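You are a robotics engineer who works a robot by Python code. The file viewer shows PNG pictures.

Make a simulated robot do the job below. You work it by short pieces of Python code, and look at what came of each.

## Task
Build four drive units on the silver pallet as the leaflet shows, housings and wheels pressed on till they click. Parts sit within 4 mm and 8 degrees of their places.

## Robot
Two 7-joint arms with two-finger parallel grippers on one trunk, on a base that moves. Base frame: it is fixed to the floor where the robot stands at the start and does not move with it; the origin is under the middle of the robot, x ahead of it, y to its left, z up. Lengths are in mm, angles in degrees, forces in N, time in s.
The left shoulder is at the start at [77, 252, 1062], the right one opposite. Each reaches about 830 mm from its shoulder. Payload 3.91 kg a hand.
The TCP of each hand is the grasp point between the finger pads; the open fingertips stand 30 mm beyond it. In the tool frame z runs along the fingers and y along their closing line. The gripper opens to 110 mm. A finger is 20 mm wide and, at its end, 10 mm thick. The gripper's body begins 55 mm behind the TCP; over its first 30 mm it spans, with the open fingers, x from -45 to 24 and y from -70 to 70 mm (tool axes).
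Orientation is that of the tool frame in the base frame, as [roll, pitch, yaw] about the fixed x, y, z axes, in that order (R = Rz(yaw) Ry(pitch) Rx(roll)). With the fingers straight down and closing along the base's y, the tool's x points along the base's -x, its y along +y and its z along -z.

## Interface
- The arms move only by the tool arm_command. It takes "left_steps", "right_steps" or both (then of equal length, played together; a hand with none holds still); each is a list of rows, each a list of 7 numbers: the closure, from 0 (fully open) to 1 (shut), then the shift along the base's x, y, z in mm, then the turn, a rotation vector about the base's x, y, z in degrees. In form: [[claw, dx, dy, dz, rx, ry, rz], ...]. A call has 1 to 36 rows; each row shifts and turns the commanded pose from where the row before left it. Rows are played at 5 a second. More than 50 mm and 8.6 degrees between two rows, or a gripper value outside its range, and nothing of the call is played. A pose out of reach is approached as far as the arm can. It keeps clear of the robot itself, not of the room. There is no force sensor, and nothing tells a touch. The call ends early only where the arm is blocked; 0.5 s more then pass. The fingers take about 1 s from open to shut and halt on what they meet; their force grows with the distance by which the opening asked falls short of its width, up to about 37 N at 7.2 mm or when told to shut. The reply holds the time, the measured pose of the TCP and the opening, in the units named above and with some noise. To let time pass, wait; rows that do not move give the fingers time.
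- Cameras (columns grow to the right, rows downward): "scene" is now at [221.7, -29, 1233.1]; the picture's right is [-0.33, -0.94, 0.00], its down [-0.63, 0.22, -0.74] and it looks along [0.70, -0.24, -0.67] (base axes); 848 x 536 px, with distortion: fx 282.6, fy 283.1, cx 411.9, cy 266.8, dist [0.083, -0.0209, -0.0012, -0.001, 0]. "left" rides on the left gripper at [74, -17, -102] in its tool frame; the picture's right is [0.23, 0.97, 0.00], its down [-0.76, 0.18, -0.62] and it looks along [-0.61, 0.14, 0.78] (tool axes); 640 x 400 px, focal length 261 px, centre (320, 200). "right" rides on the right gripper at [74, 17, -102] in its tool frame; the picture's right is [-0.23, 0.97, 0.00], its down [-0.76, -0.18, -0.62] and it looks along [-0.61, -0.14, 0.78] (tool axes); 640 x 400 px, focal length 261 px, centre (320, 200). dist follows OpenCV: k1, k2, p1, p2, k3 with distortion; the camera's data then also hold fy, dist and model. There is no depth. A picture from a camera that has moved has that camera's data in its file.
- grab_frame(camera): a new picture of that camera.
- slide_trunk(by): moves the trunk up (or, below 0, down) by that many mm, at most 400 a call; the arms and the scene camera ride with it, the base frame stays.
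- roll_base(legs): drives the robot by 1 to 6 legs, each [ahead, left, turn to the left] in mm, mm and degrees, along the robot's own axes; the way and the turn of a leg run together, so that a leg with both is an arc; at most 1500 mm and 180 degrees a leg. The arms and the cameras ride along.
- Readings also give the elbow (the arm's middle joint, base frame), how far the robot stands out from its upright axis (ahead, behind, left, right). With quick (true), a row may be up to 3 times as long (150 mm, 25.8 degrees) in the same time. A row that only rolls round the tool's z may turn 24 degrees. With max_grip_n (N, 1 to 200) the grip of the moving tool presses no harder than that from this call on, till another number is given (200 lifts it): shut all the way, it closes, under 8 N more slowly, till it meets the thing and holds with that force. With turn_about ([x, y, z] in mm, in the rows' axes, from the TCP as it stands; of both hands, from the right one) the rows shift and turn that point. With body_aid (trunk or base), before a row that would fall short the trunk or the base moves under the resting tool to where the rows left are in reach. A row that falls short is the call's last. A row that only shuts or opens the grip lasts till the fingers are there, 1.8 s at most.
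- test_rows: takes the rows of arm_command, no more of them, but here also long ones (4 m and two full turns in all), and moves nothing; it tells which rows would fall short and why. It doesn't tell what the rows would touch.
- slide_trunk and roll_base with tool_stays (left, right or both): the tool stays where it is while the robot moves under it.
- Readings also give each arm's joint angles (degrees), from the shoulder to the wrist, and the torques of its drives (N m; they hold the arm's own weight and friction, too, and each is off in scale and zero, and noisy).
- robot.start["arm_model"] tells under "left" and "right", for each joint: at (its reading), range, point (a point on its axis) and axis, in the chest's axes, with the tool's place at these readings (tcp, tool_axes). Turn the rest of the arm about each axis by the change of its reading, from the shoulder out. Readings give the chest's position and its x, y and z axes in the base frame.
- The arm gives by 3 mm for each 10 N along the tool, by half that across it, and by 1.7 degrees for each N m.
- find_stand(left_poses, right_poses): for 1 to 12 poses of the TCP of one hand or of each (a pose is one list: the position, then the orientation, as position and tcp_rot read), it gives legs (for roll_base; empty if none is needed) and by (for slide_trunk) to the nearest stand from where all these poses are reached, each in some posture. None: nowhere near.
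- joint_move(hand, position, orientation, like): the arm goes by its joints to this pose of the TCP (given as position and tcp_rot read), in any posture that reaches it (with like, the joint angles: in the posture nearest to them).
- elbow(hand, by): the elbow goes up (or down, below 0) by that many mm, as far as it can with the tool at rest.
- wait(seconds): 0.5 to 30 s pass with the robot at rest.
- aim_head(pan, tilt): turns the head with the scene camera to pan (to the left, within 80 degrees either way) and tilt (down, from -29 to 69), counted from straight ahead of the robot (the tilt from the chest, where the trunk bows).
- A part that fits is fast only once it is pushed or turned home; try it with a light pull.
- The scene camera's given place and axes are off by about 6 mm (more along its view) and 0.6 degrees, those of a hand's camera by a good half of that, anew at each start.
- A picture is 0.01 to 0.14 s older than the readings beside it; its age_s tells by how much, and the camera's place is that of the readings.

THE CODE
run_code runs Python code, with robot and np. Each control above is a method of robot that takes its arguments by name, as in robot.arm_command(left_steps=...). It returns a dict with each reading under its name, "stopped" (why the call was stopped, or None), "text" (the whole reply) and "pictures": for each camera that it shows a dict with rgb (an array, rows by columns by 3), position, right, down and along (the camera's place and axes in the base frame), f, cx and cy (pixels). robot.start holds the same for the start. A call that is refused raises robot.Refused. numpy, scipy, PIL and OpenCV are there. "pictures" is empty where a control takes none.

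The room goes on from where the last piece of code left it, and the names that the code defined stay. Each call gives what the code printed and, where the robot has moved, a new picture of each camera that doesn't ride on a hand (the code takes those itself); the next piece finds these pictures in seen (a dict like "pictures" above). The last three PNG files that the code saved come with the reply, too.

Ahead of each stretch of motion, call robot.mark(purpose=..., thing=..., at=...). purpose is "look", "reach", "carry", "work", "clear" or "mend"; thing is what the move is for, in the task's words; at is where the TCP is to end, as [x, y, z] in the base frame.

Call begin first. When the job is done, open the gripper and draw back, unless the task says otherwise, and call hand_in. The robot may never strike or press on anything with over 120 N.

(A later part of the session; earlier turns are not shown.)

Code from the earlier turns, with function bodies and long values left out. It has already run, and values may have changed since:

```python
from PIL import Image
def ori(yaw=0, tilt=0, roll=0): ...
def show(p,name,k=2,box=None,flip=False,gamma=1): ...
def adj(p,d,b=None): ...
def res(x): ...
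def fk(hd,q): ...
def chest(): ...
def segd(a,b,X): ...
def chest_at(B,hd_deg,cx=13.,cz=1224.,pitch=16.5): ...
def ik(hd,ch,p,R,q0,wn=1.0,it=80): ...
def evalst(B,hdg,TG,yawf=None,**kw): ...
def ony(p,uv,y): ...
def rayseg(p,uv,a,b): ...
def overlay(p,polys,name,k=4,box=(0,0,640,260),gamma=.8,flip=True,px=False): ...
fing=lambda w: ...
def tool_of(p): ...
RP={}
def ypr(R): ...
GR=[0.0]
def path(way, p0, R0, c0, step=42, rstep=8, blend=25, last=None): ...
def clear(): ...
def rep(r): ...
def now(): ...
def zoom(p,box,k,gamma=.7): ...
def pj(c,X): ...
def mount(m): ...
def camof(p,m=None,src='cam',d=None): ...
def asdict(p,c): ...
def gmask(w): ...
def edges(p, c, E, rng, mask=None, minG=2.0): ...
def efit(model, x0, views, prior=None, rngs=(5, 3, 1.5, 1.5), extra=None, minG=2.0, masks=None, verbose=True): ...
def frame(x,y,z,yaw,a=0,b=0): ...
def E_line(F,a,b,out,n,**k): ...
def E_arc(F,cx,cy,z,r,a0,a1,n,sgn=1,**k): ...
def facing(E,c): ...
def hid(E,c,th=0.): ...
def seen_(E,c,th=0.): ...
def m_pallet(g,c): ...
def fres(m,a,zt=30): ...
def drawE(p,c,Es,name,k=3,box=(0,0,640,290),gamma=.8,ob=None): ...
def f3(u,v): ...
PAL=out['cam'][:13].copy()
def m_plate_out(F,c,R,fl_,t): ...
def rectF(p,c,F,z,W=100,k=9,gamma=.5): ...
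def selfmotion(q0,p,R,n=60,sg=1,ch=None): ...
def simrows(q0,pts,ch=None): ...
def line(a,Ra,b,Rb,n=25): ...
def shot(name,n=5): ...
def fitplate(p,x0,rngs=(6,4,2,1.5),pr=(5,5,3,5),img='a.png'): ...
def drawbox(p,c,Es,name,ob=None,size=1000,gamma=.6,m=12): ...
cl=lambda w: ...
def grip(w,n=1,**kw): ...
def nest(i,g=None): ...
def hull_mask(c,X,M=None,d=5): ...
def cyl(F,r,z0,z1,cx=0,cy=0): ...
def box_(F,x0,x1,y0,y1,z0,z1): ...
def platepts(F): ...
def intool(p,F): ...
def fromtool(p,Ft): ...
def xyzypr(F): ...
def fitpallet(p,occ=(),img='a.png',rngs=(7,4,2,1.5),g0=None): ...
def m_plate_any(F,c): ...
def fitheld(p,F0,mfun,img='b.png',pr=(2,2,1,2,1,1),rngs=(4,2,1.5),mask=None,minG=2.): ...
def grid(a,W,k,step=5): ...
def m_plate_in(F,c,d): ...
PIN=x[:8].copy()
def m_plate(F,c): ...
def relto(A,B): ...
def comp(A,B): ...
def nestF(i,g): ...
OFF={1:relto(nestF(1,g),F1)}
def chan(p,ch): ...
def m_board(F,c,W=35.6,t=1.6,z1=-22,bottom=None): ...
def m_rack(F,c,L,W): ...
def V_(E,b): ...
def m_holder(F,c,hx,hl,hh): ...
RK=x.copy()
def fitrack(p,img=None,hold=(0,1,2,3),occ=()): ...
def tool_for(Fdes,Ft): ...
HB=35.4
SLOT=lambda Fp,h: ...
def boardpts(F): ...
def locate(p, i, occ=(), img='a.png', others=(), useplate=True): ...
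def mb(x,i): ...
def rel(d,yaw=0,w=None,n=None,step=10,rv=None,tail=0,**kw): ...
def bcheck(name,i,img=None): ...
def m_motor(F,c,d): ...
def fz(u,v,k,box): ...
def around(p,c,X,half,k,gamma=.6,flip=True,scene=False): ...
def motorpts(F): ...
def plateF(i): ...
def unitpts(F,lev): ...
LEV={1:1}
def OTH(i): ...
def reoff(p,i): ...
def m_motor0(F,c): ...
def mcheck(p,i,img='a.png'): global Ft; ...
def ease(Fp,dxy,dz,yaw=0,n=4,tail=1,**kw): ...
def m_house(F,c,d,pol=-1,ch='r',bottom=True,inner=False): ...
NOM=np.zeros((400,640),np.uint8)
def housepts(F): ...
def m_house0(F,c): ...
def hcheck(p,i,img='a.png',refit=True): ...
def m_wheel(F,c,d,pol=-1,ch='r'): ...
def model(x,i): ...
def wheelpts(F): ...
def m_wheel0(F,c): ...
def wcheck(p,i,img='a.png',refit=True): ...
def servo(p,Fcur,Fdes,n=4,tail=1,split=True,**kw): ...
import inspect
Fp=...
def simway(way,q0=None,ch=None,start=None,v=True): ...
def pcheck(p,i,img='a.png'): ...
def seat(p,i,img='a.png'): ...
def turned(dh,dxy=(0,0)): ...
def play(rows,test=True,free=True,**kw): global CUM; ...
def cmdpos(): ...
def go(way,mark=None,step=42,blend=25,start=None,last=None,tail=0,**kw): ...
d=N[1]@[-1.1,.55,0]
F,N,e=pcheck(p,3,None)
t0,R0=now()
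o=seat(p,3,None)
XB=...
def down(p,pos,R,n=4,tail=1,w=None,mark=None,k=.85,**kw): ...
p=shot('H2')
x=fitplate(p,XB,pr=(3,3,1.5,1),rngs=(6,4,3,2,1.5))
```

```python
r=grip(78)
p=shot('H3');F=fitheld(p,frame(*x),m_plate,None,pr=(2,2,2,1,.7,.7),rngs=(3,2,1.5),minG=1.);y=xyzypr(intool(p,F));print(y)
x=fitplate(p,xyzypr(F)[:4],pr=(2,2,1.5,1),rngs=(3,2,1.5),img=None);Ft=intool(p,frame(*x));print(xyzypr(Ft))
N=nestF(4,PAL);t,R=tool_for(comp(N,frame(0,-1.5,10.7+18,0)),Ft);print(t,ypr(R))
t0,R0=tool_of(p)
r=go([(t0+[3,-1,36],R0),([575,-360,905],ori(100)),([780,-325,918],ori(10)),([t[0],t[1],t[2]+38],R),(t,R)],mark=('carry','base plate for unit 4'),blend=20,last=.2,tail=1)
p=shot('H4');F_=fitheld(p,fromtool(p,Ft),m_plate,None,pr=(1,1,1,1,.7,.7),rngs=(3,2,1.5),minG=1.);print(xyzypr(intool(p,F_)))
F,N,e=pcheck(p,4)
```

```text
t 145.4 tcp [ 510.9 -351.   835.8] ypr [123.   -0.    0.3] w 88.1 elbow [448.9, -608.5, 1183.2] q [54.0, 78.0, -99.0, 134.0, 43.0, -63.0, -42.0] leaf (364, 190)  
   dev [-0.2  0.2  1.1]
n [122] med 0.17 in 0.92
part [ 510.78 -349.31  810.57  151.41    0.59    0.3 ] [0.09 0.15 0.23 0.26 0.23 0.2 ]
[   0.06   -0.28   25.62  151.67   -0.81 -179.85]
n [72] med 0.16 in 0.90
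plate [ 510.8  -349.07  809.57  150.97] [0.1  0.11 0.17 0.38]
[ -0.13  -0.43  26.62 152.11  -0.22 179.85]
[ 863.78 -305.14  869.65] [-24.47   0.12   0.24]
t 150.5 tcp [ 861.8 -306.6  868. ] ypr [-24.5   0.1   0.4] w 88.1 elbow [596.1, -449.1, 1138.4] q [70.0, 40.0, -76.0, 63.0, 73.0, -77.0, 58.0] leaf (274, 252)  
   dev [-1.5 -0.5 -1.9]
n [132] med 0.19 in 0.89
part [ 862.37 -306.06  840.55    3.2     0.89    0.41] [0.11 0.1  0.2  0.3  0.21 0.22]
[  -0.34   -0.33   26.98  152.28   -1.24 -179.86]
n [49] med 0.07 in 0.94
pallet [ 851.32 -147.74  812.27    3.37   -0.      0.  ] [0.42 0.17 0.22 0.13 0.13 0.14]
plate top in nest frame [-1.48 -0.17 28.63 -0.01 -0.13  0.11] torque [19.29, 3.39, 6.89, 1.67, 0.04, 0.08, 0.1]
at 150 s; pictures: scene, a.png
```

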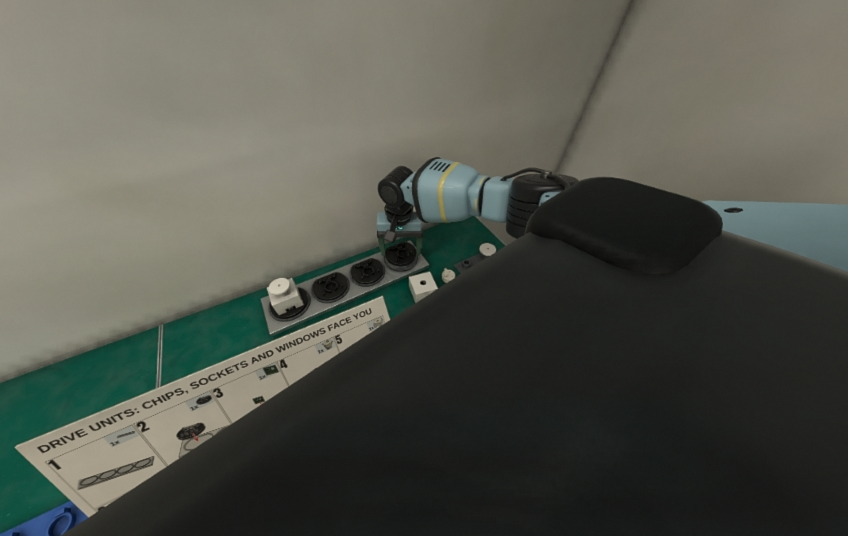

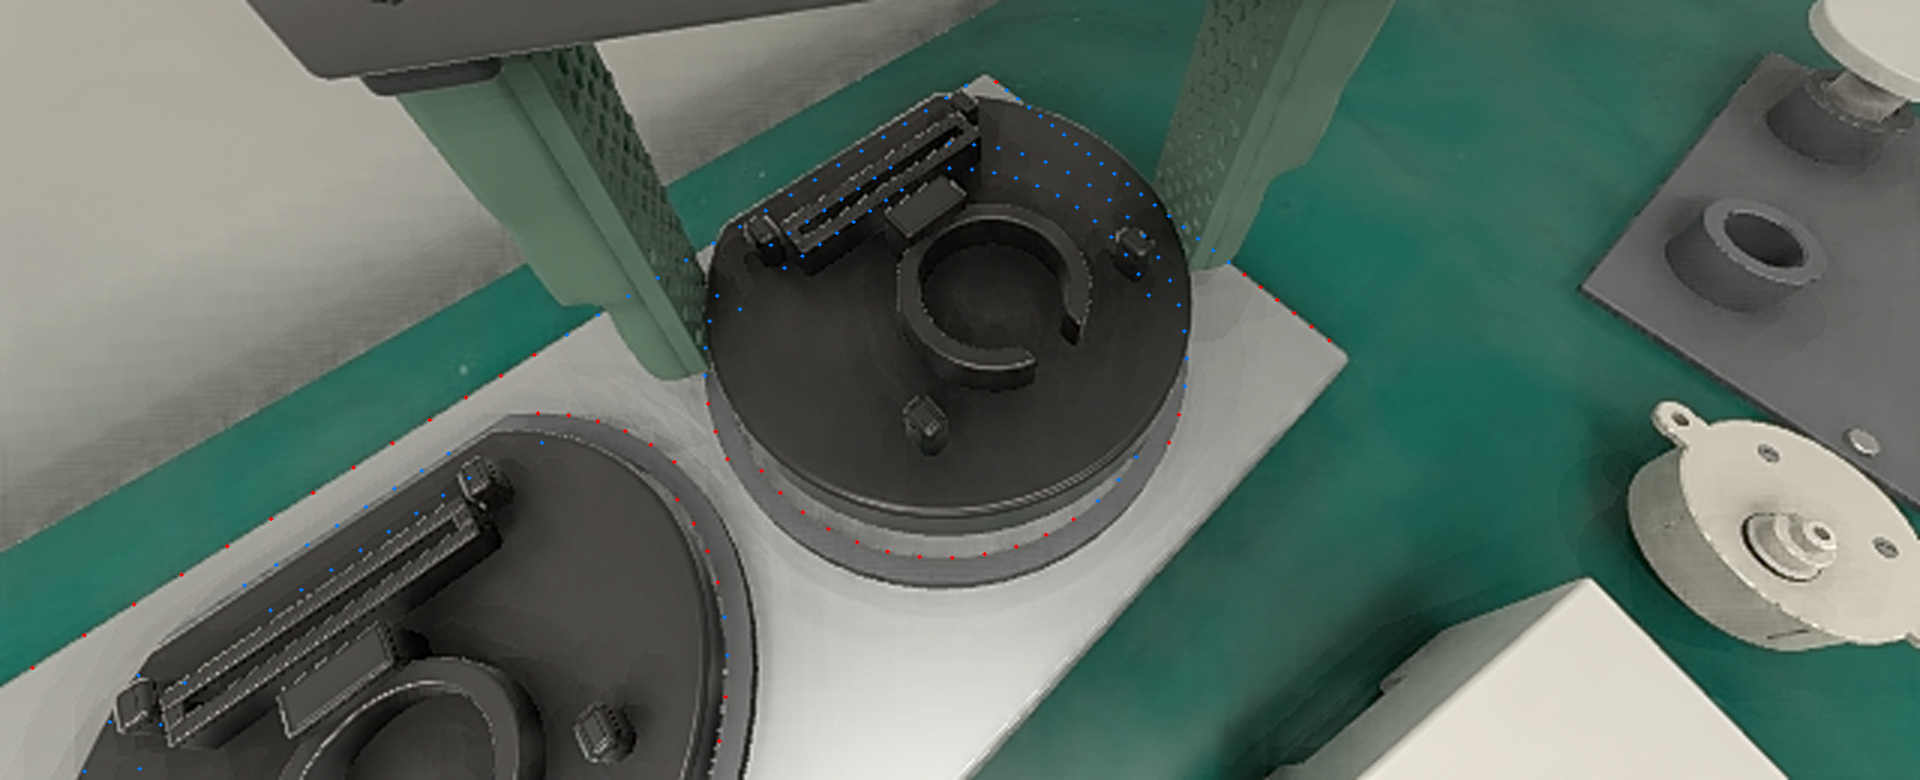

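```python
def nudge(F,want,dz,yaw=0,k=.85,n=4,**kw):
    # want: correction in the frame's x,y; the part of it that is only lag of the arm is left out
    dv=F[1].T@play.dev;return ease(F,np.array(want,float)+k*dv[:2],dz+.5*k*dv[2],yaw,n,**kw)
r=nudge(N,-e[:2],17.3-e[2])
p=shot('H5');F,N,e=pcheck(p,4,None)
```

```text
t 151.5 tcp [ 861.8 -307.3  856.6] ypr [-24.5   0.1   0.3] w 88.1 elbow [597.4, -444.1, 1131.4] q [69.0, 39.0, -76.0, 61.0, 73.0, -75.0, 57.0] leaf (270, 248)  
   dev [-0.8 -0.9 -0.6]
n [62] med 0.06 in 0.97
pallet [ 851.22 -148.33  812.59    3.44    0.03    0.  ] [0.35 0.16 0.17 0.11 0.11 0.12]
plate top in nest frame [-0.83 -0.37 17.36  0.07 -0.05  0.07] torque [19.57, 3.98, 6.8, 1.69, -0.01, 0.21, 0.14]
at 152 s; pictures: scene
```

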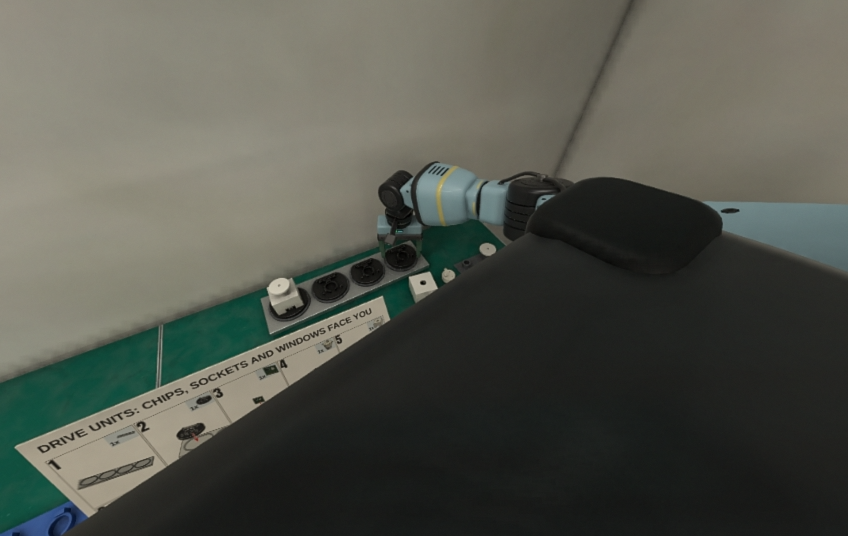

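```python
r=ease(N,[.6,.2],-6.1,n=4)
p=shot('H6');F,N,e=pcheck(p,4,None)
```

```text
t 152.6 tcp [ 863.5 -306.9  851.8] ypr [-24.4   0.1   0.3] w 88.1 elbow [598.3, -441.9, 1132.1] q [70.0, 38.0, -78.0, 60.0, 74.0, -74.0, 57.0] leaf (269, 248)  
   dev [-1.7  0.6  0.1]
n [59] med 0.06 in 0.97
pallet [ 850.85 -146.86  813.09    3.29   -0.01   -0.02] [0.35 0.15 0.15 0.11 0.11 0.12]
plate top in nest frame [-0.28 -0.04 11.44  0.16 -0.05  0.1 ] torque [17.35, 2.7, 5.88, 1.13, 0.18, 0.05, 0.14]
at 153 s; pictures: scene
```

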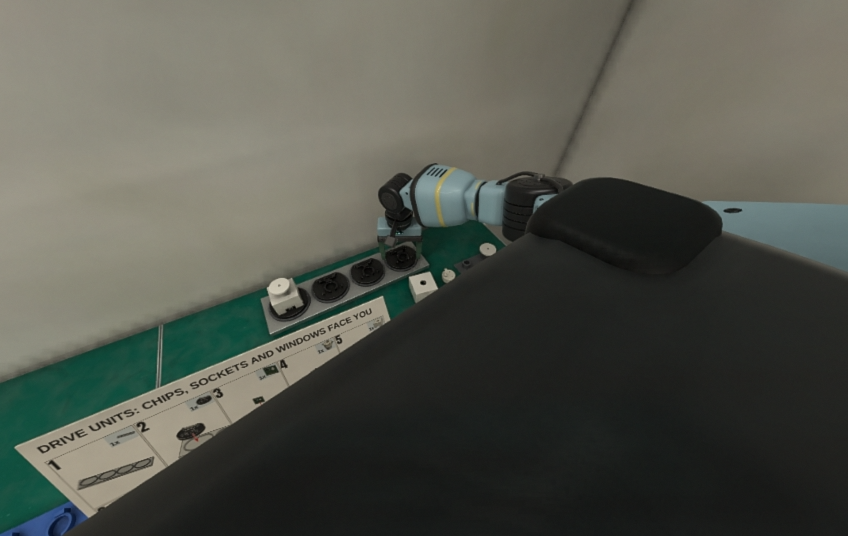

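```python
t0,R0=now();robot.mark(purpose='clear',thing='base plate for unit 4',at=[float(t0[0]),float(t0[1]),900.])
r=play([[cl(97),0,0,.8,0,0,0]],test=False)
p=shot('H7');OFF[4]=frame(0,0,10.7,0);LEV[4]=0;o=seat(p,4,'a.png')
for n in RP:
    if n[0] in'BCDE':t,R=tool_of(RP[n]);print(n,t.round(1),ypr(R).round(1),RP[n]['w'])
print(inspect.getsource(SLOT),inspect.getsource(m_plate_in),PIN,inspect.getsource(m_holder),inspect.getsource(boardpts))
a=np.hstack([zoom(RP[n],(220,40,420,260),4.5,.6)[::-1,::-1] for n in('B1','B3')]);Image.fromarray(np.ascontiguousarray(a)).save('b.png')
```

```text
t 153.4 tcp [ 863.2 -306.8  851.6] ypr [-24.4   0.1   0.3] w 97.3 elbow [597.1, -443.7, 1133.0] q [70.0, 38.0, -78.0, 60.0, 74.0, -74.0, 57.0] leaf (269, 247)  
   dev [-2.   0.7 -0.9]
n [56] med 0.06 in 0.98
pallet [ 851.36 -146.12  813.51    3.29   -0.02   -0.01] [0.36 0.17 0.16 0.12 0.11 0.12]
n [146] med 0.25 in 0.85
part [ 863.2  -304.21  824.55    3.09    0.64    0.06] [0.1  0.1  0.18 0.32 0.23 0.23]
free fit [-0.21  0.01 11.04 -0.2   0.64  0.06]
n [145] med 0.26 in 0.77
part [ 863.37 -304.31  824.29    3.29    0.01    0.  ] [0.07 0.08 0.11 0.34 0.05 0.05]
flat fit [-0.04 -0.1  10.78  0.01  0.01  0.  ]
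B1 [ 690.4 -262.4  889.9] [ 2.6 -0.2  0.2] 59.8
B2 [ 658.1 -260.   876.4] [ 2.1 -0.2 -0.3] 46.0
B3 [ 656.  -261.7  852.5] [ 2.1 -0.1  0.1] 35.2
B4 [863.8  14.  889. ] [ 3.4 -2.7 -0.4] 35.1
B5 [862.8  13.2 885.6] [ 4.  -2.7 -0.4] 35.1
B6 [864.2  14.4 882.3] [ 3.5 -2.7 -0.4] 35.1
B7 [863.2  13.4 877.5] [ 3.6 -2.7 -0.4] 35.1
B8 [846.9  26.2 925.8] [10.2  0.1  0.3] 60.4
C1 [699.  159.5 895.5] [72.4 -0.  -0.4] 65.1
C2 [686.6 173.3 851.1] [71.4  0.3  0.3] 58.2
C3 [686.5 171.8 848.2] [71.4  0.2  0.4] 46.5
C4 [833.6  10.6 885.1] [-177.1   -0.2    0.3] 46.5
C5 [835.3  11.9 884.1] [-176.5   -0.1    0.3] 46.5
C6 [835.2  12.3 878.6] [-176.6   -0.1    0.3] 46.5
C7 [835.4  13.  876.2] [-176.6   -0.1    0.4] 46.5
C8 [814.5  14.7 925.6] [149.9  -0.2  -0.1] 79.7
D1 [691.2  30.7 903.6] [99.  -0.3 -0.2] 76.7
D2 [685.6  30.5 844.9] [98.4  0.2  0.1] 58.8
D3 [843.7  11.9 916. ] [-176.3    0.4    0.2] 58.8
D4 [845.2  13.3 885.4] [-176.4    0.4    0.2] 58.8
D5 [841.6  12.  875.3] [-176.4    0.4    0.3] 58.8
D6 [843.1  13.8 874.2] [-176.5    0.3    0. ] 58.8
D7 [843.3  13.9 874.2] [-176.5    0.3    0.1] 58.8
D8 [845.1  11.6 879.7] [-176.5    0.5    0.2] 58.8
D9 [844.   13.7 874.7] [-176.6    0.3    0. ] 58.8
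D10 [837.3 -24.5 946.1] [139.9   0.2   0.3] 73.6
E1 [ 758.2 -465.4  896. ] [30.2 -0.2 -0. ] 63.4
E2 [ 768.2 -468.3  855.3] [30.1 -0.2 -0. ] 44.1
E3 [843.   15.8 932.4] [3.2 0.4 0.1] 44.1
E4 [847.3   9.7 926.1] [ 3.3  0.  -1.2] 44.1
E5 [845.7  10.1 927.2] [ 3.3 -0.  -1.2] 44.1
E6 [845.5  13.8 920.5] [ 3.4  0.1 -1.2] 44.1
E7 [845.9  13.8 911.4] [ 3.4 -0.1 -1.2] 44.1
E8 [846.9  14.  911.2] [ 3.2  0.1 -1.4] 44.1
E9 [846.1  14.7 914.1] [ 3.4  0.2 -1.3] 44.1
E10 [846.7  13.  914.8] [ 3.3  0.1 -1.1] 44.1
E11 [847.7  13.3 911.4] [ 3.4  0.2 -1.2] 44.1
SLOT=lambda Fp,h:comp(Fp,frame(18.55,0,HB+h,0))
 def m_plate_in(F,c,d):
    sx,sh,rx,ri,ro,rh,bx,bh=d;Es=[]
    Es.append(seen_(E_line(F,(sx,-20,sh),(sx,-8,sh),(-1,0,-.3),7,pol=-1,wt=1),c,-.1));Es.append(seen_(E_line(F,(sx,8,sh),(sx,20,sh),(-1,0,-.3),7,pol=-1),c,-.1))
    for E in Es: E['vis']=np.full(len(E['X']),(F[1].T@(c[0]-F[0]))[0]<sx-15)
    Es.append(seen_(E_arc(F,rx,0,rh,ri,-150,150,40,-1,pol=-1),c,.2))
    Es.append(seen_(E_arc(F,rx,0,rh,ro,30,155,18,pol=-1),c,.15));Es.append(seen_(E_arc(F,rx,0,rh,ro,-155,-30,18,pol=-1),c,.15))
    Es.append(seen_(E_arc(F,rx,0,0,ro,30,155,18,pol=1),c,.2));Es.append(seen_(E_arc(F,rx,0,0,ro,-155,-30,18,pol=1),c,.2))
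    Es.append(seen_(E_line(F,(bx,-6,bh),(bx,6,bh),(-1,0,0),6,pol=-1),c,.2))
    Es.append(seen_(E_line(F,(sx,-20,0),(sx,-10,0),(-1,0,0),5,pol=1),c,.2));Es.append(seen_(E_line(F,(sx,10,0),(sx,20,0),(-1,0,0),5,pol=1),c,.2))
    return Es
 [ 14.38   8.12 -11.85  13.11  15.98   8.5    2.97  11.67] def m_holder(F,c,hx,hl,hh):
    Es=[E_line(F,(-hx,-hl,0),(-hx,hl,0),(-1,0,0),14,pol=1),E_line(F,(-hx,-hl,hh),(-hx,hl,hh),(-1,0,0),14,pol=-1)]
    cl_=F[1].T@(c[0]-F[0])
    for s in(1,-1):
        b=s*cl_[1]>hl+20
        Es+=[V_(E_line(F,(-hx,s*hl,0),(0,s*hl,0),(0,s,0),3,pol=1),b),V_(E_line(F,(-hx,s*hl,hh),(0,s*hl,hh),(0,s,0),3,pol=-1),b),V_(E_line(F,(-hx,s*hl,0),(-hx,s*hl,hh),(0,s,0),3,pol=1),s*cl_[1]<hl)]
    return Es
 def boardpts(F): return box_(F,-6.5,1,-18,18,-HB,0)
at 153 s; pictures: scene, a.png, b.png
```

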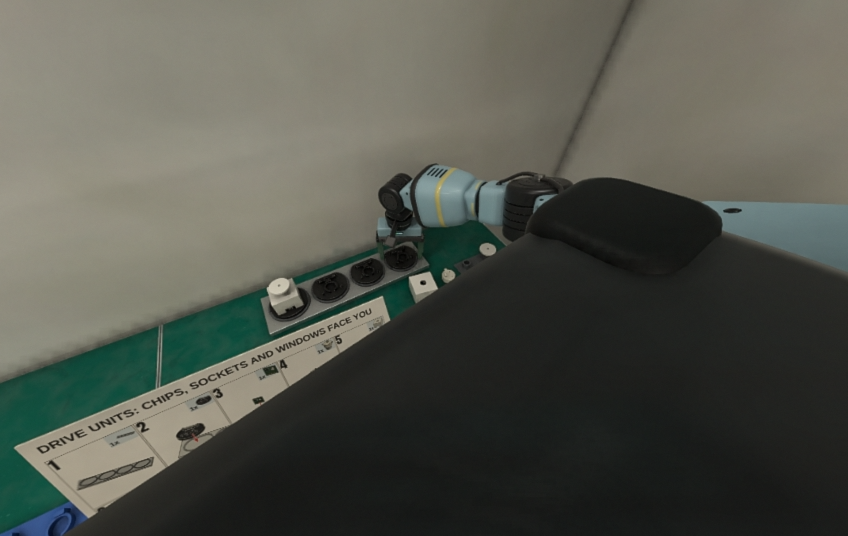

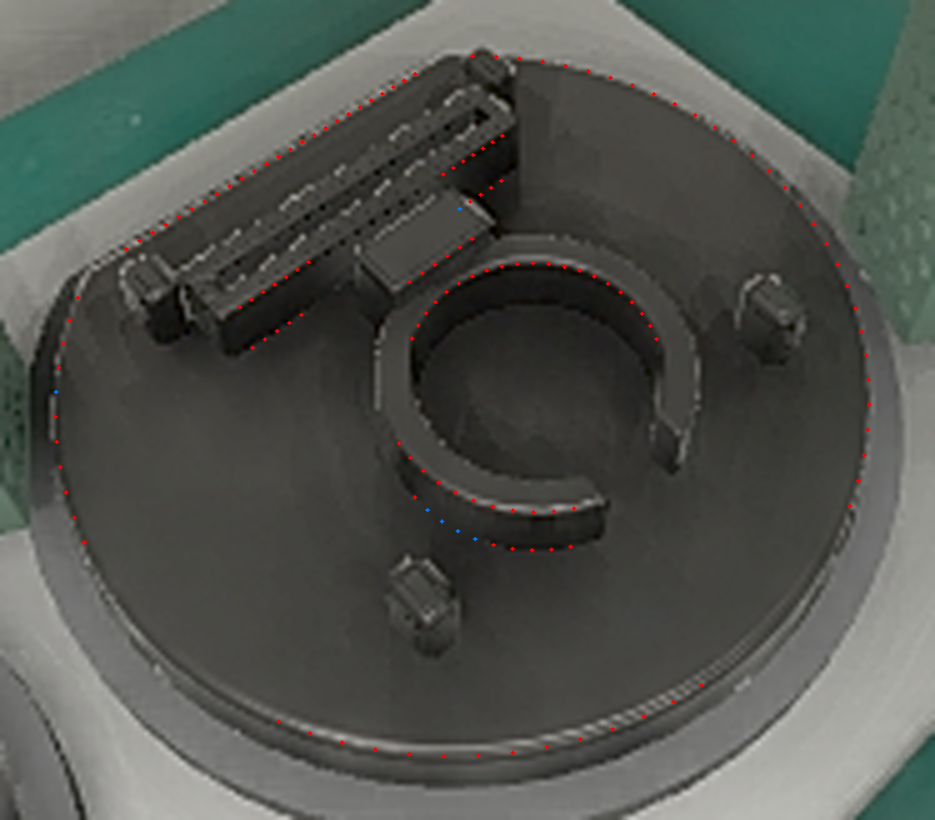

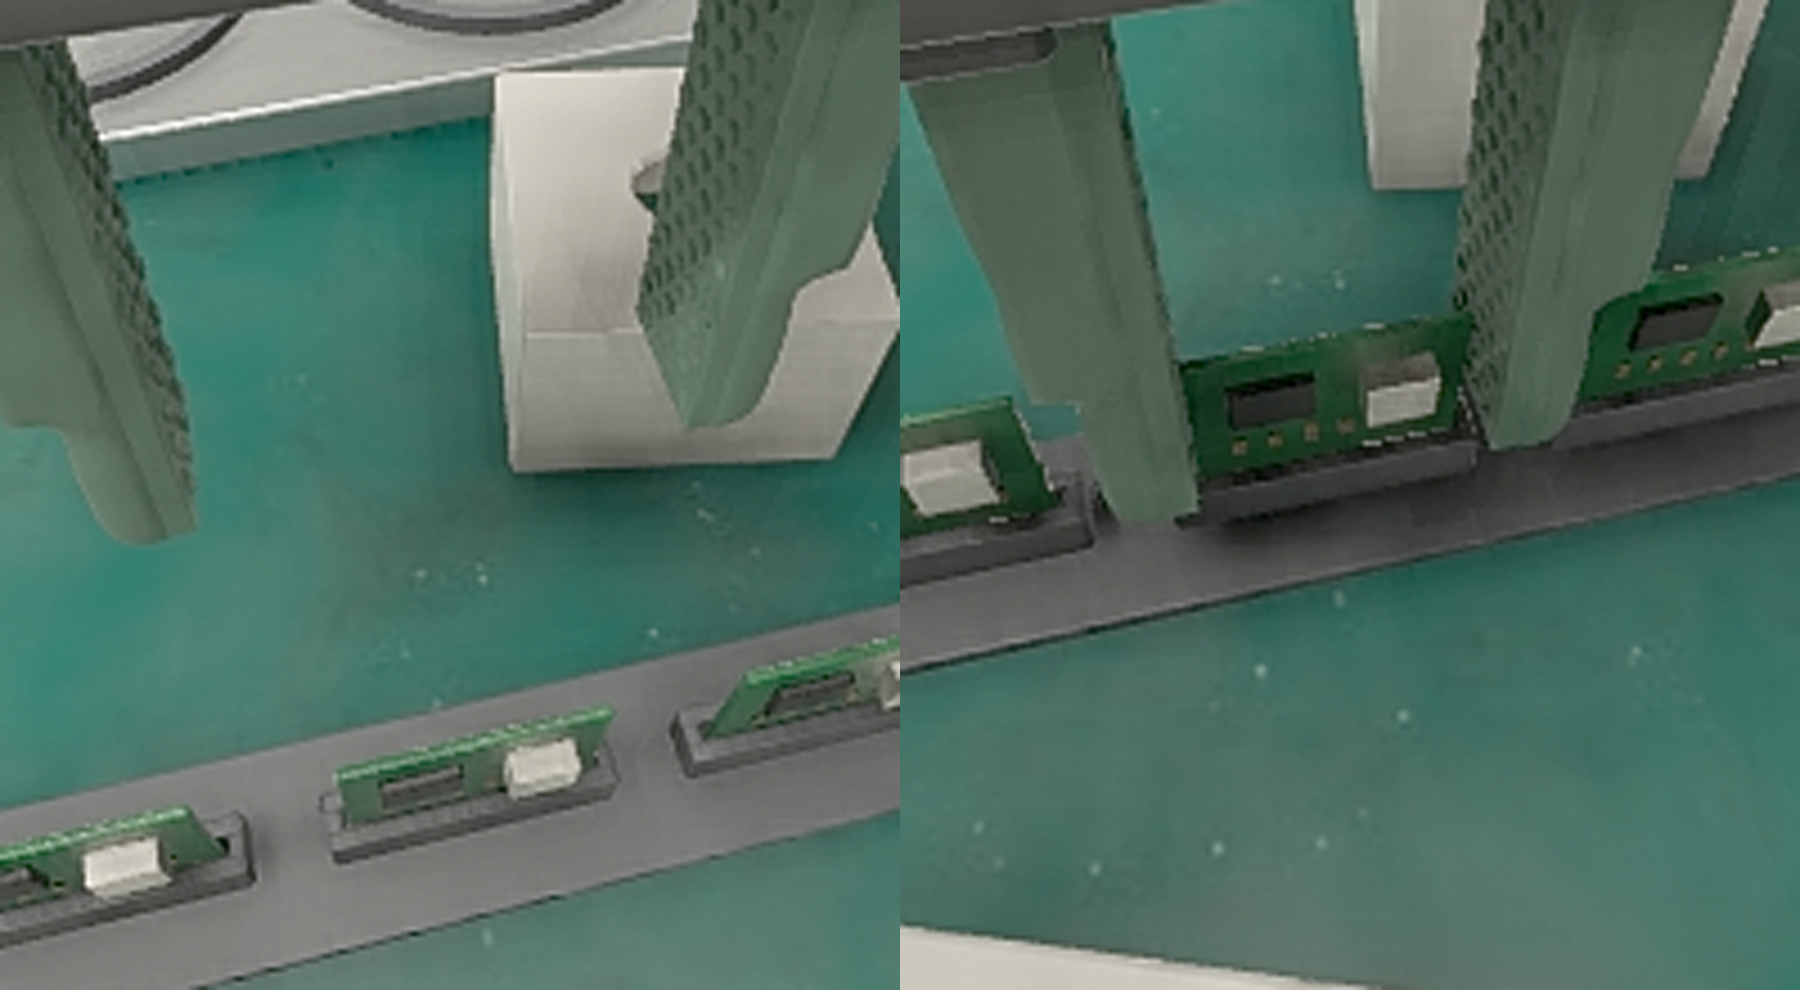

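```python
OFF[4]=frame(0,-.1,10.7,0)
def rackboard(Fr,j): return comp(Fr,frame(-1.59,(1.5-j)*RK[12]+.2,34.8,0,-2.9,0))
def bfit(p,F0,img=None,pr=(1.5,1,1,1,1,1)):
    return fitheld(p,F0,lambda F,c:m_board(F,c,z1=-33,bottom=HB),img,pr=pr,rngs=(3,2,1.5,1.2),mask=NOM,minG=1.)
p=RP['B3'];Fr=fitrack(p);F=rackboard(Fr,1);print('B3 board in tool',xyzypr(intool(p,F)));Fa=intool(p,F);Fa=(np.r_[Fa[0][0],-.4,Fa[0][2]],Fa[1])
LV=dict(LEV);OF=dict(OFF);LEV={1:0};OFF={1:OF[1]}
for n in('B4','B5','B6','B7'):
    p=RP[n]
    if n=='B4':
        F=bfit(p,fromtool(p,Fa),'a.png');Fa2=intool(p,F);print(n,'in tool',xyzypr(Fa2))
    for G in(Fa,Fa2):
        F=fromtool(p,G)
        if G is Fa:Fp=locate(p,1,[boardpts(F)],img=None)
        print(n,'bottom',xyzypr(relto(Fp,comp(F,frame(0,0,-HB,0)))))
LEV=LV;OFF=OF
a=np.hstack([zoom(RP[n],(270,95,375,190),6,.5)[::-1,::-1] for n in('B5','B6','B7')]);Image.fromarray(np.ascontiguousarray(a)).save('b.png')
```

```text
n [156] med 0.20 in 0.88
rack [ 659.07 -287.09  801.92    1.91] [0.08 0.09 0.15 0.04]
B3 board in tool [  -0.66    1.27   15.77 -179.85    3.04  179.94]
n [49] med 0.17 in 0.90
part [864.31  14.37 872.9    3.5   -0.37  -1.  ] [0.56 0.34 0.86 0.52 0.32 0.65]
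B4 in tool [ -1.28   0.43  16.02 179.93   3.05 179.36]
n [259] med 0.10 in 0.87
 pallet [ 850.86 -146.25  814.16    3.39   -0.1     0.  ] [0.14 0.09 0.14 0.03 0.04 0.1 ]
n [76] med 0.10 in 0.95
 plate [845.15  12.06 824.93   3.92] moved [0.21 0.02 0.07 0.42] [0.08 0.07 0.13 0.4 ]
B4 bottom [18.89 -0.09 12.85 -0.63 -0.37 -0.43]
B4 bottom [19.5   0.38 12.58 -0.41 -0.37 -1.  ]
n [251] med 0.09 in 0.87
 pallet [ 851.45 -146.47  814.05    3.43   -0.05   -0.  ] [0.14 0.09 0.14 0.03 0.04 0.1 ]
n [65] med 0.11 in 0.98
 plate [845.72  11.83 824.79   3.54] moved [0.28 0.02 0.04 0.02] [0.09 0.07 0.13 0.62]
B5 bottom [17.25 -0.45  9.61  0.31 -0.37 -0.47]
B5 bottom [17.86  0.03  9.33  0.53 -0.38 -1.04]
n [249] med 0.10 in 0.87
 pallet [ 852.47 -145.03  813.47    3.42   -0.03    0.02] [0.13 0.09 0.14 0.03 0.04 0.09]
n [66] med 0.13 in 1.00
 plate [846.96  13.36 824.26   3.44] moved [ 0.49  0.11  0.08 -0.08] [0.09 0.07 0.13 0.59]
B6 bottom [17.41 -0.76  6.87 -0.07 -0.31 -0.46]
B6 bottom [18.02 -0.28  6.6   0.14 -0.32 -1.04]
n [249] med 0.10 in 0.88
 pallet [ 851.9  -145.99  813.23    3.52   -0.1    -0.04] [0.13 0.08 0.13 0.04 0.04 0.09]
n [65] med 0.11 in 0.98
 plate [846.14  12.39 823.98   3.68] moved [0.51 0.1  0.05 0.06] [0.09 0.07 0.12 0.58]
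B7 bottom [17.2  -0.87  2.32 -0.26 -0.3  -0.43]
B7 bottom [17.81 -0.39  2.05 -0.04 -0.31 -1.  ]
at 153 s; pictures: a.png, b.png
```

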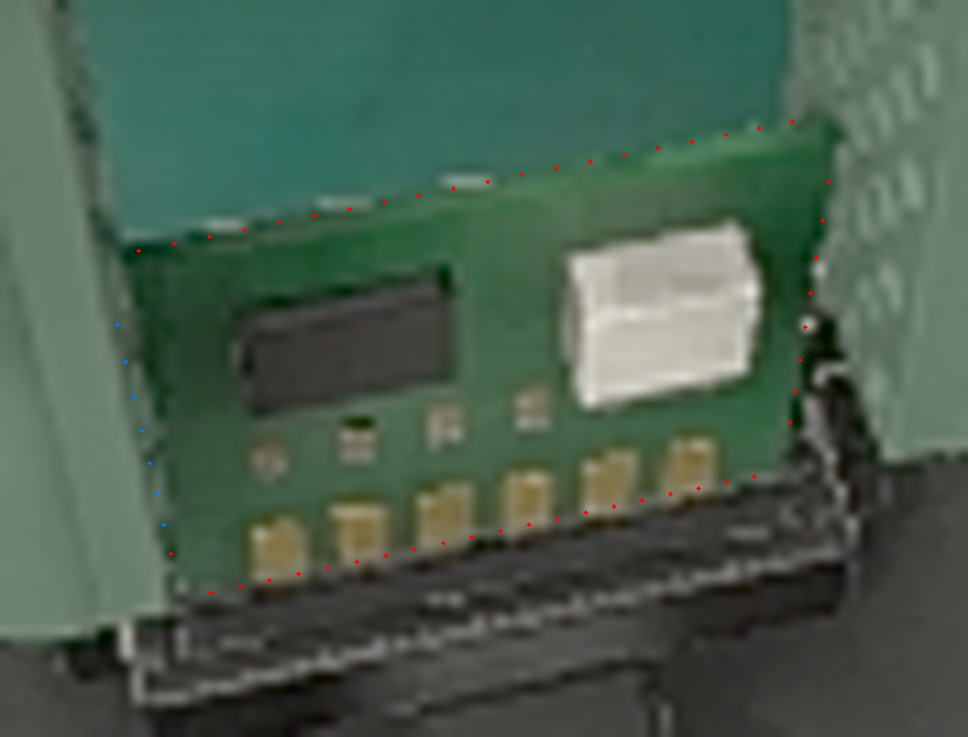

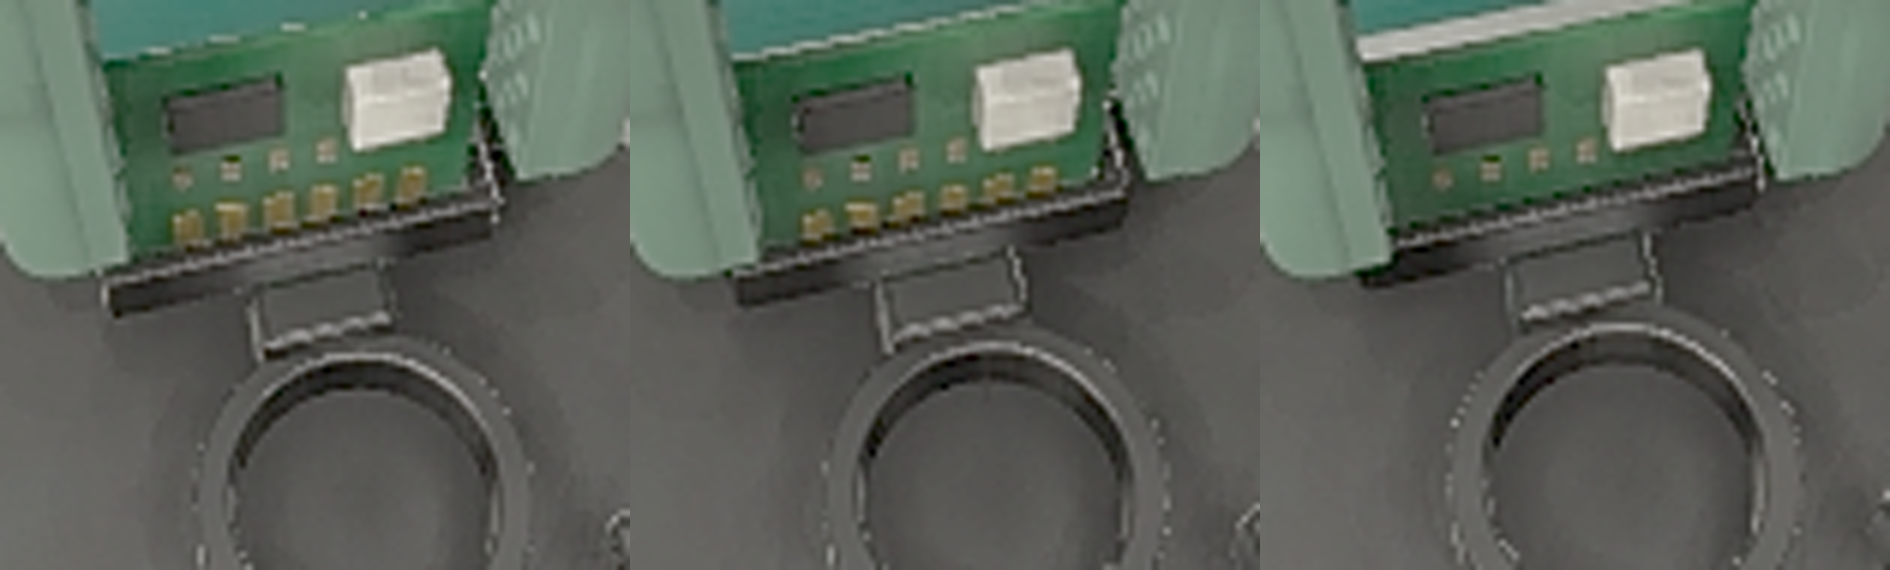

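```python
BP=(1.5,.3,.3,.7,.5,.3)
LV=dict(LEV);OF=dict(OFF);LEV={1:0};OFF={1:OF[1]}
Fa2=intool(RP['B4'],bfit(RP['B4'],fromtool(RP['B4'],Fa),None,BP));print(xyzypr(Fa2))
for n in('B5','B6','B7'):
    p=RP[n];F=fromtool(p,Fa2);Fp=locate(p,1,[boardpts(F)],img=None);print(n,'REF bottom',xyzypr(relto(Fp,comp(F,frame(0,0,-HB,0)))))
LEV=LV;OFF=OF
Fb=rackboard(frame(658.2,-287.5,802,2.05),3);print(xyzypr(Fb))
t0,R0=now()
r=go([([t0[0],t0[1],897],ori(-24),cl(97)),([700,-355,900],ori(2),cl(48)),([Fb[0][0],Fb[0][1],877],ori(2.05),cl(45))],mark=('reach','board for unit 4'),blend=20,last=.25,tail=1)
p=shot('I1');Fr=fitrack(p,'a.png',hold=(1,2,3));Fb=rackboard(Fr,3);print(xyzypr(intool(p,Fb)))
F=fitheld(p,Fb,lambda F,c:m_board(F,c),'b.png',pr=(1.5,1.5,.3,.7,.5,.3),rngs=(3,2,1.5,1.2),minG=1.);print(xyzypr(relto(Fb,F)))
```

```text
n [47] med 0.19 in 0.85
part [864.29  13.73 873.11   3.53  -0.34  -0.37] [0.21 0.22 0.29 0.41 0.23 0.28]
[ -1.21  -0.21  15.81 179.91   3.02 179.98]
n [251] med 0.09 in 0.87
 pallet [ 851.45 -146.47  814.05    3.43   -0.05   -0.  ] [0.14 0.09 0.14 0.03 0.04 0.1 ]
n [65] med 0.11 in 0.98
 plate [845.72  11.83 824.79   3.54] moved [0.28 0.02 0.04 0.02] [0.09 0.07 0.13 0.62]
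B5 REF bottom [17.79 -0.22  9.54  0.55 -0.35 -0.41]
n [249] med 0.10 in 0.87
 pallet [ 852.47 -145.03  813.47    3.42   -0.03    0.02] [0.13 0.09 0.14 0.03 0.04 0.09]
n [66] med 0.13 in 1.00
 plate [846.96  13.36 824.26   3.44] moved [ 0.49  0.11  0.08 -0.08] [0.09 0.07 0.13 0.59]
B6 REF bottom [17.95 -0.53  6.81  0.17 -0.29 -0.41]
n [249] med 0.10 in 0.88
 pallet [ 851.9  -145.99  813.23    3.52   -0.1    -0.04] [0.13 0.08 0.13 0.04 0.04 0.09]
n [65] med 0.11 in 0.98
 plate [846.14  12.39 823.98   3.68] moved [0.51 0.1  0.05 0.06] [0.09 0.07 0.12 0.58]
B7 REF bottom [17.74 -0.64  2.26 -0.02 -0.28 -0.37]
[ 659.45 -366.93  836.8     2.05   -2.9    -0.  ]
t 155.3 tcp [ 659.2 -366.6  875.5] ypr [ 2.1 -0.1 -0.2] w 44.9 elbow [483.7, -592.4, 1182.0] q [59.0, 72.0, -81.0, 115.0, 67.0, -70.0, 55.0] leaf (361, 210)  
   dev [ 0.6  0.6 -1.8]
n [144] med 0.17 in 0.97
rack [ 658.   -288.63  805.65    2.09] [0.17 0.15 0.4  0.05]
[   0.83   -1.66   34.55 -179.89    3.01 -179.88]
n [28] med 0.11 in 0.93
part [ 659.   -367.75  840.44    2.34   -2.93   -0.  ] [0.2  0.2  0.3  0.47 0.49 0.29]
[-0.28  0.32  0.    0.25 -0.03  0.01]
at 155 s; pictures: scene, a.png, b.png
```

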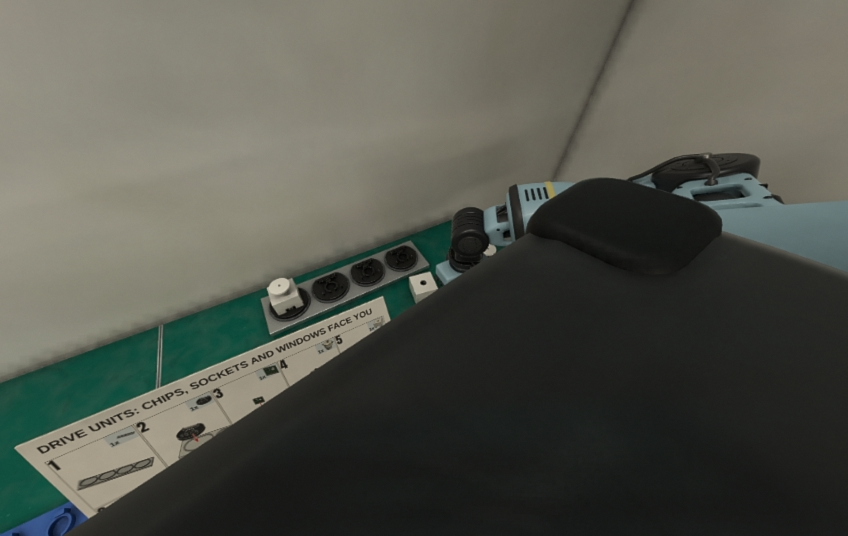

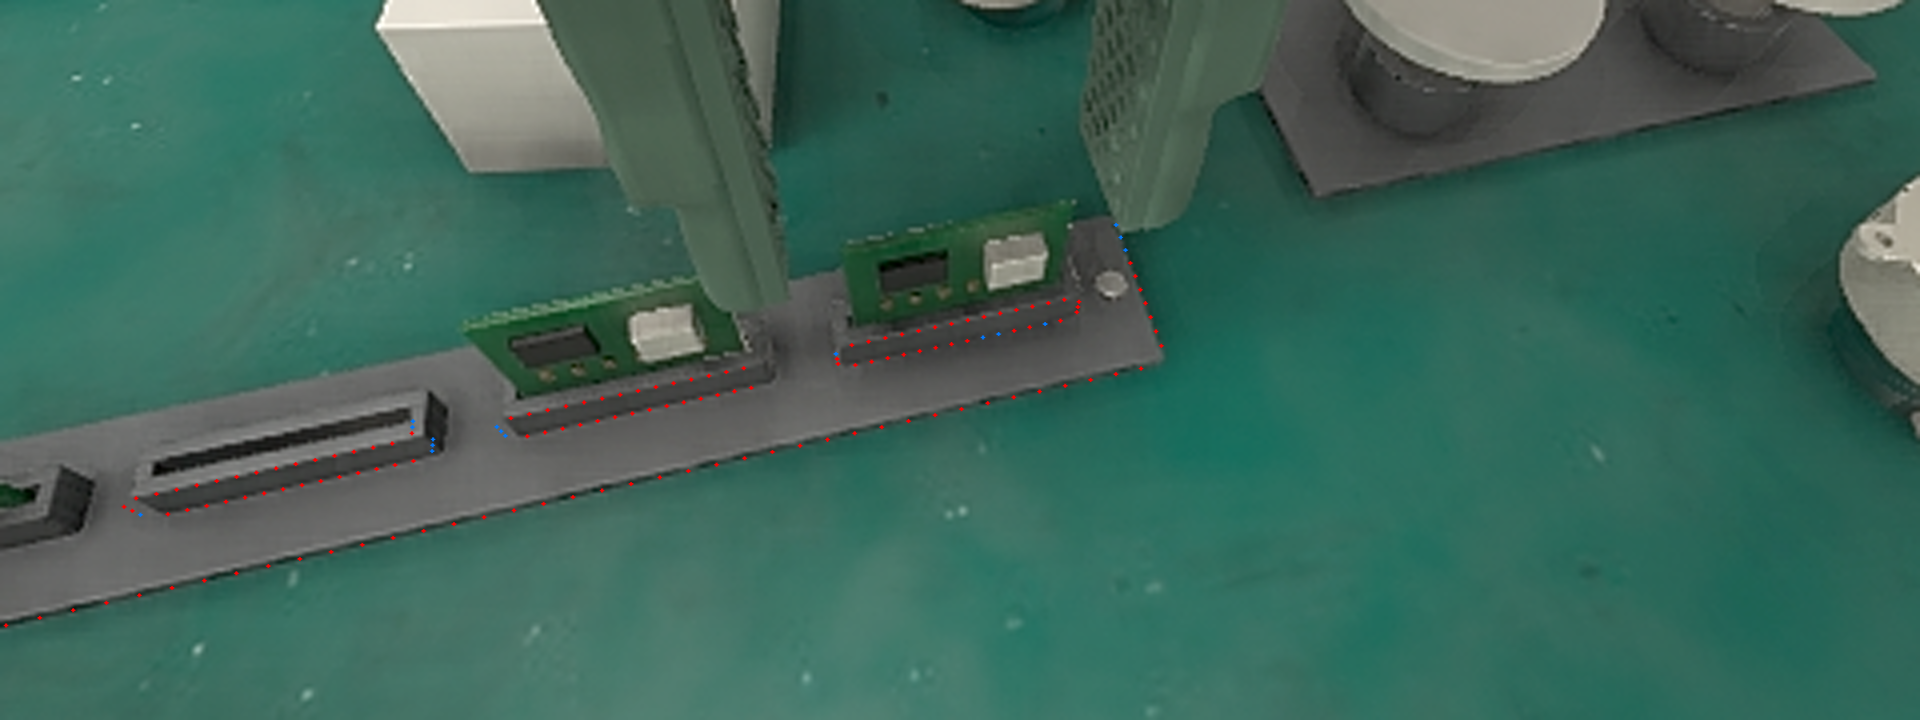

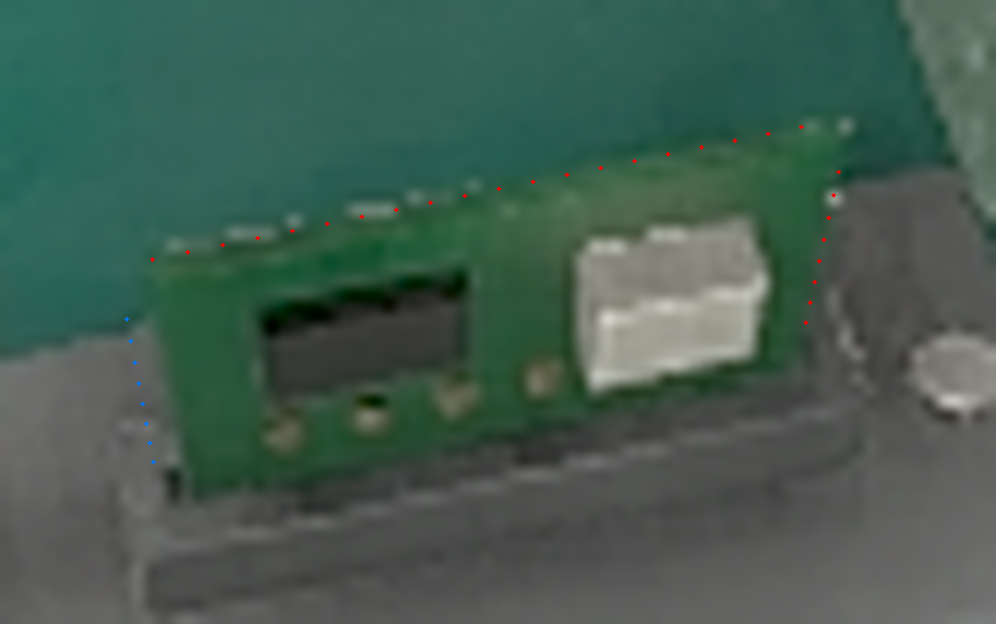

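```python
def fitrack(p,img=None,hold=(0,1,2,3),occ=(),zs=1.):
    M=gmask(p['w']);c=camof(p)
    for X in occ:M=hull_mask(c,X,M)
    def model(x,i):
        Fr=frame(*x);Es=m_rack(Fr,c,RK[3],RK[4])[1:]
        for j in hold:Es+=m_holder(comp(Fr,frame(0,(1.5-j)*RK[12],0,0)),c,*RK[14:17])
        return c,Es
    best=None
    for dx,dy in[(0,0),(2,0),(0,-2.5),(2,-2.5),(0,2.5),(2,2.5)]:
        x=efit(model,[RK[0]+dx,RK[1]+dy,802,RK[2]],[p],np.array([3,3,zs,.4]),rngs=(3,2,1.2),masks=[M],minG=1.2,verbose=False)
        n=sum(int(o[2].sum()) for o in efit.ob[0]);sc=n*(1-efit.med);print('  ',x.round(2),n,round(efit.med,2))
        if best is None or sc>best[0]:best=(sc,x,efit.ob[0])
    x=best[1];print('rack',x)
    if img:drawE(p,c,model(x,0)[1],img,4,(100,40,580,220),.7,best[2])
    return frame(*x)
Fr=fitrack(p,'a.png',hold=(1,2,3));Fb=rackboard(Fr,3);print(xyzypr(intool(p,Fb)))
F=fitheld(p,Fb,lambda F,c:m_board(F,c),'b.png',pr=(1.5,1.5,.3,.7,.5,.3),rngs=(3,2,1.5,1.2),minG=1.);print(xyzypr(relto(Fb,F)))
```

```text
[ 656.88 -287.44  802.74    2.01] 93 0.29
   [ 658.61 -287.4   804.06    2.07] 135 0.24
   [ 656.9  -289.39  802.84    2.01] 106 0.24
   [ 659.11 -289.34  803.02    2.05] 160 0.25
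   [ 657.15 -284.61  802.      1.97] 87 0.26
   [ 658.51 -284.61  804.03    2.08] 131 0.24
rack [ 659.11 -289.34  803.02    2.05]
[  -0.21   -2.4    37.19 -179.85    3.01 -179.88]
n [36] med 0.18 in 0.78
part [ 660.67 -368.94  837.71    2.45   -3.01   -0.01] [0.2  0.15 0.29 0.47 0.5  0.29]
[ 0.3  -0.18 -0.12  0.41 -0.11  0.01]
at 155 s; pictures: a.png, b.png
```

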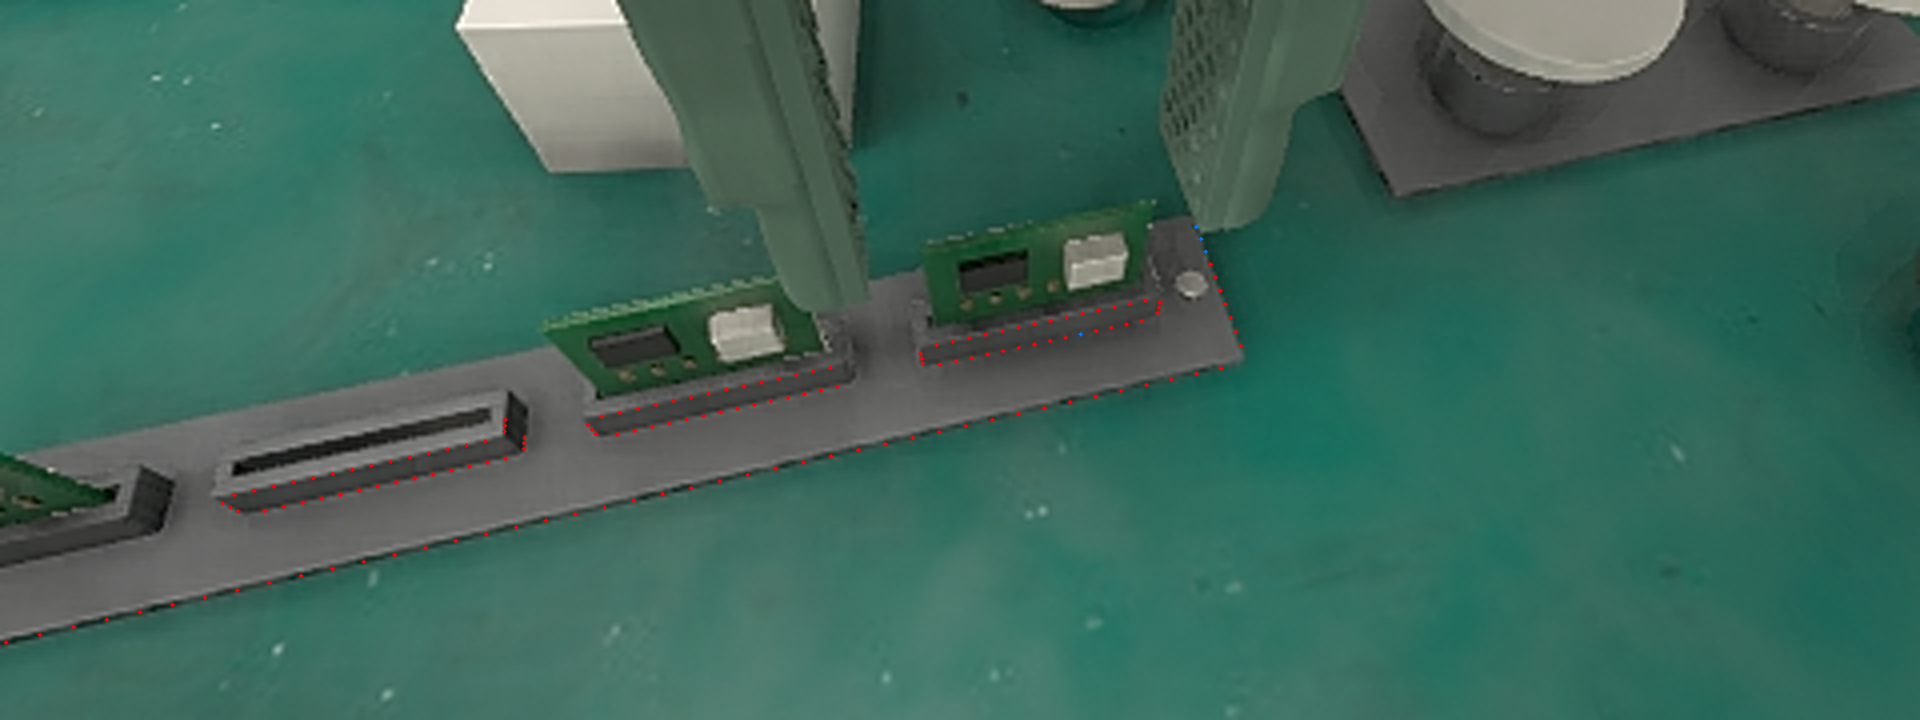

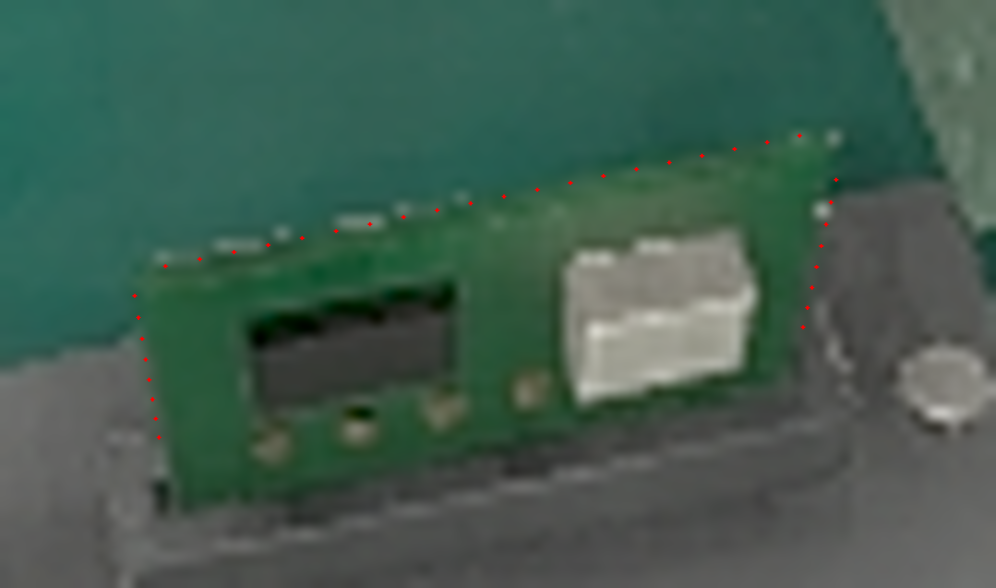

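```python
RK[0]=658.8;RK[1]=-288.5
r=down(p,F[0]+[-.6,-.6,15.6],ori(2.1),w=44,mark=('reach','board for unit 4'),k=.7)
p=shot('I2');Fr=fitrack(p,'a.png',hold=(1,2,3));Fb=rackboard(Fr,3);print(xyzypr(intool(p,Fb)))
```

```text
t 156.4 tcp [ 657.3 -371.1  854.5] ypr [ 1.8 -0.   0.2] w 44.0 elbow [483.0, -588.0, 1172.9] q [57.0, 72.0, -82.0, 113.0, 66.0, -67.0, 55.0] leaf (360, 214)  
   dev [-1.4 -0.1  0.5]
   [ 658.4  -289.76  803.37    1.91] 130 0.26
   [ 658.4  -289.76  803.36    1.91] 130 0.26
   [ 658.39 -289.76  803.38    1.91] 130 0.26
   [ 658.4  -289.76  803.37    1.91] 130 0.26
   [ 658.09 -288.13  803.9     1.91] 122 0.24
   [ 658.4  -289.75  803.36    1.92] 135 0.27
rack [ 658.4  -289.75  803.36    1.92]
[ -1.42   0.46  16.24 179.99   2.93 179.79]
at 156 s; pictures: scene, a.png
```

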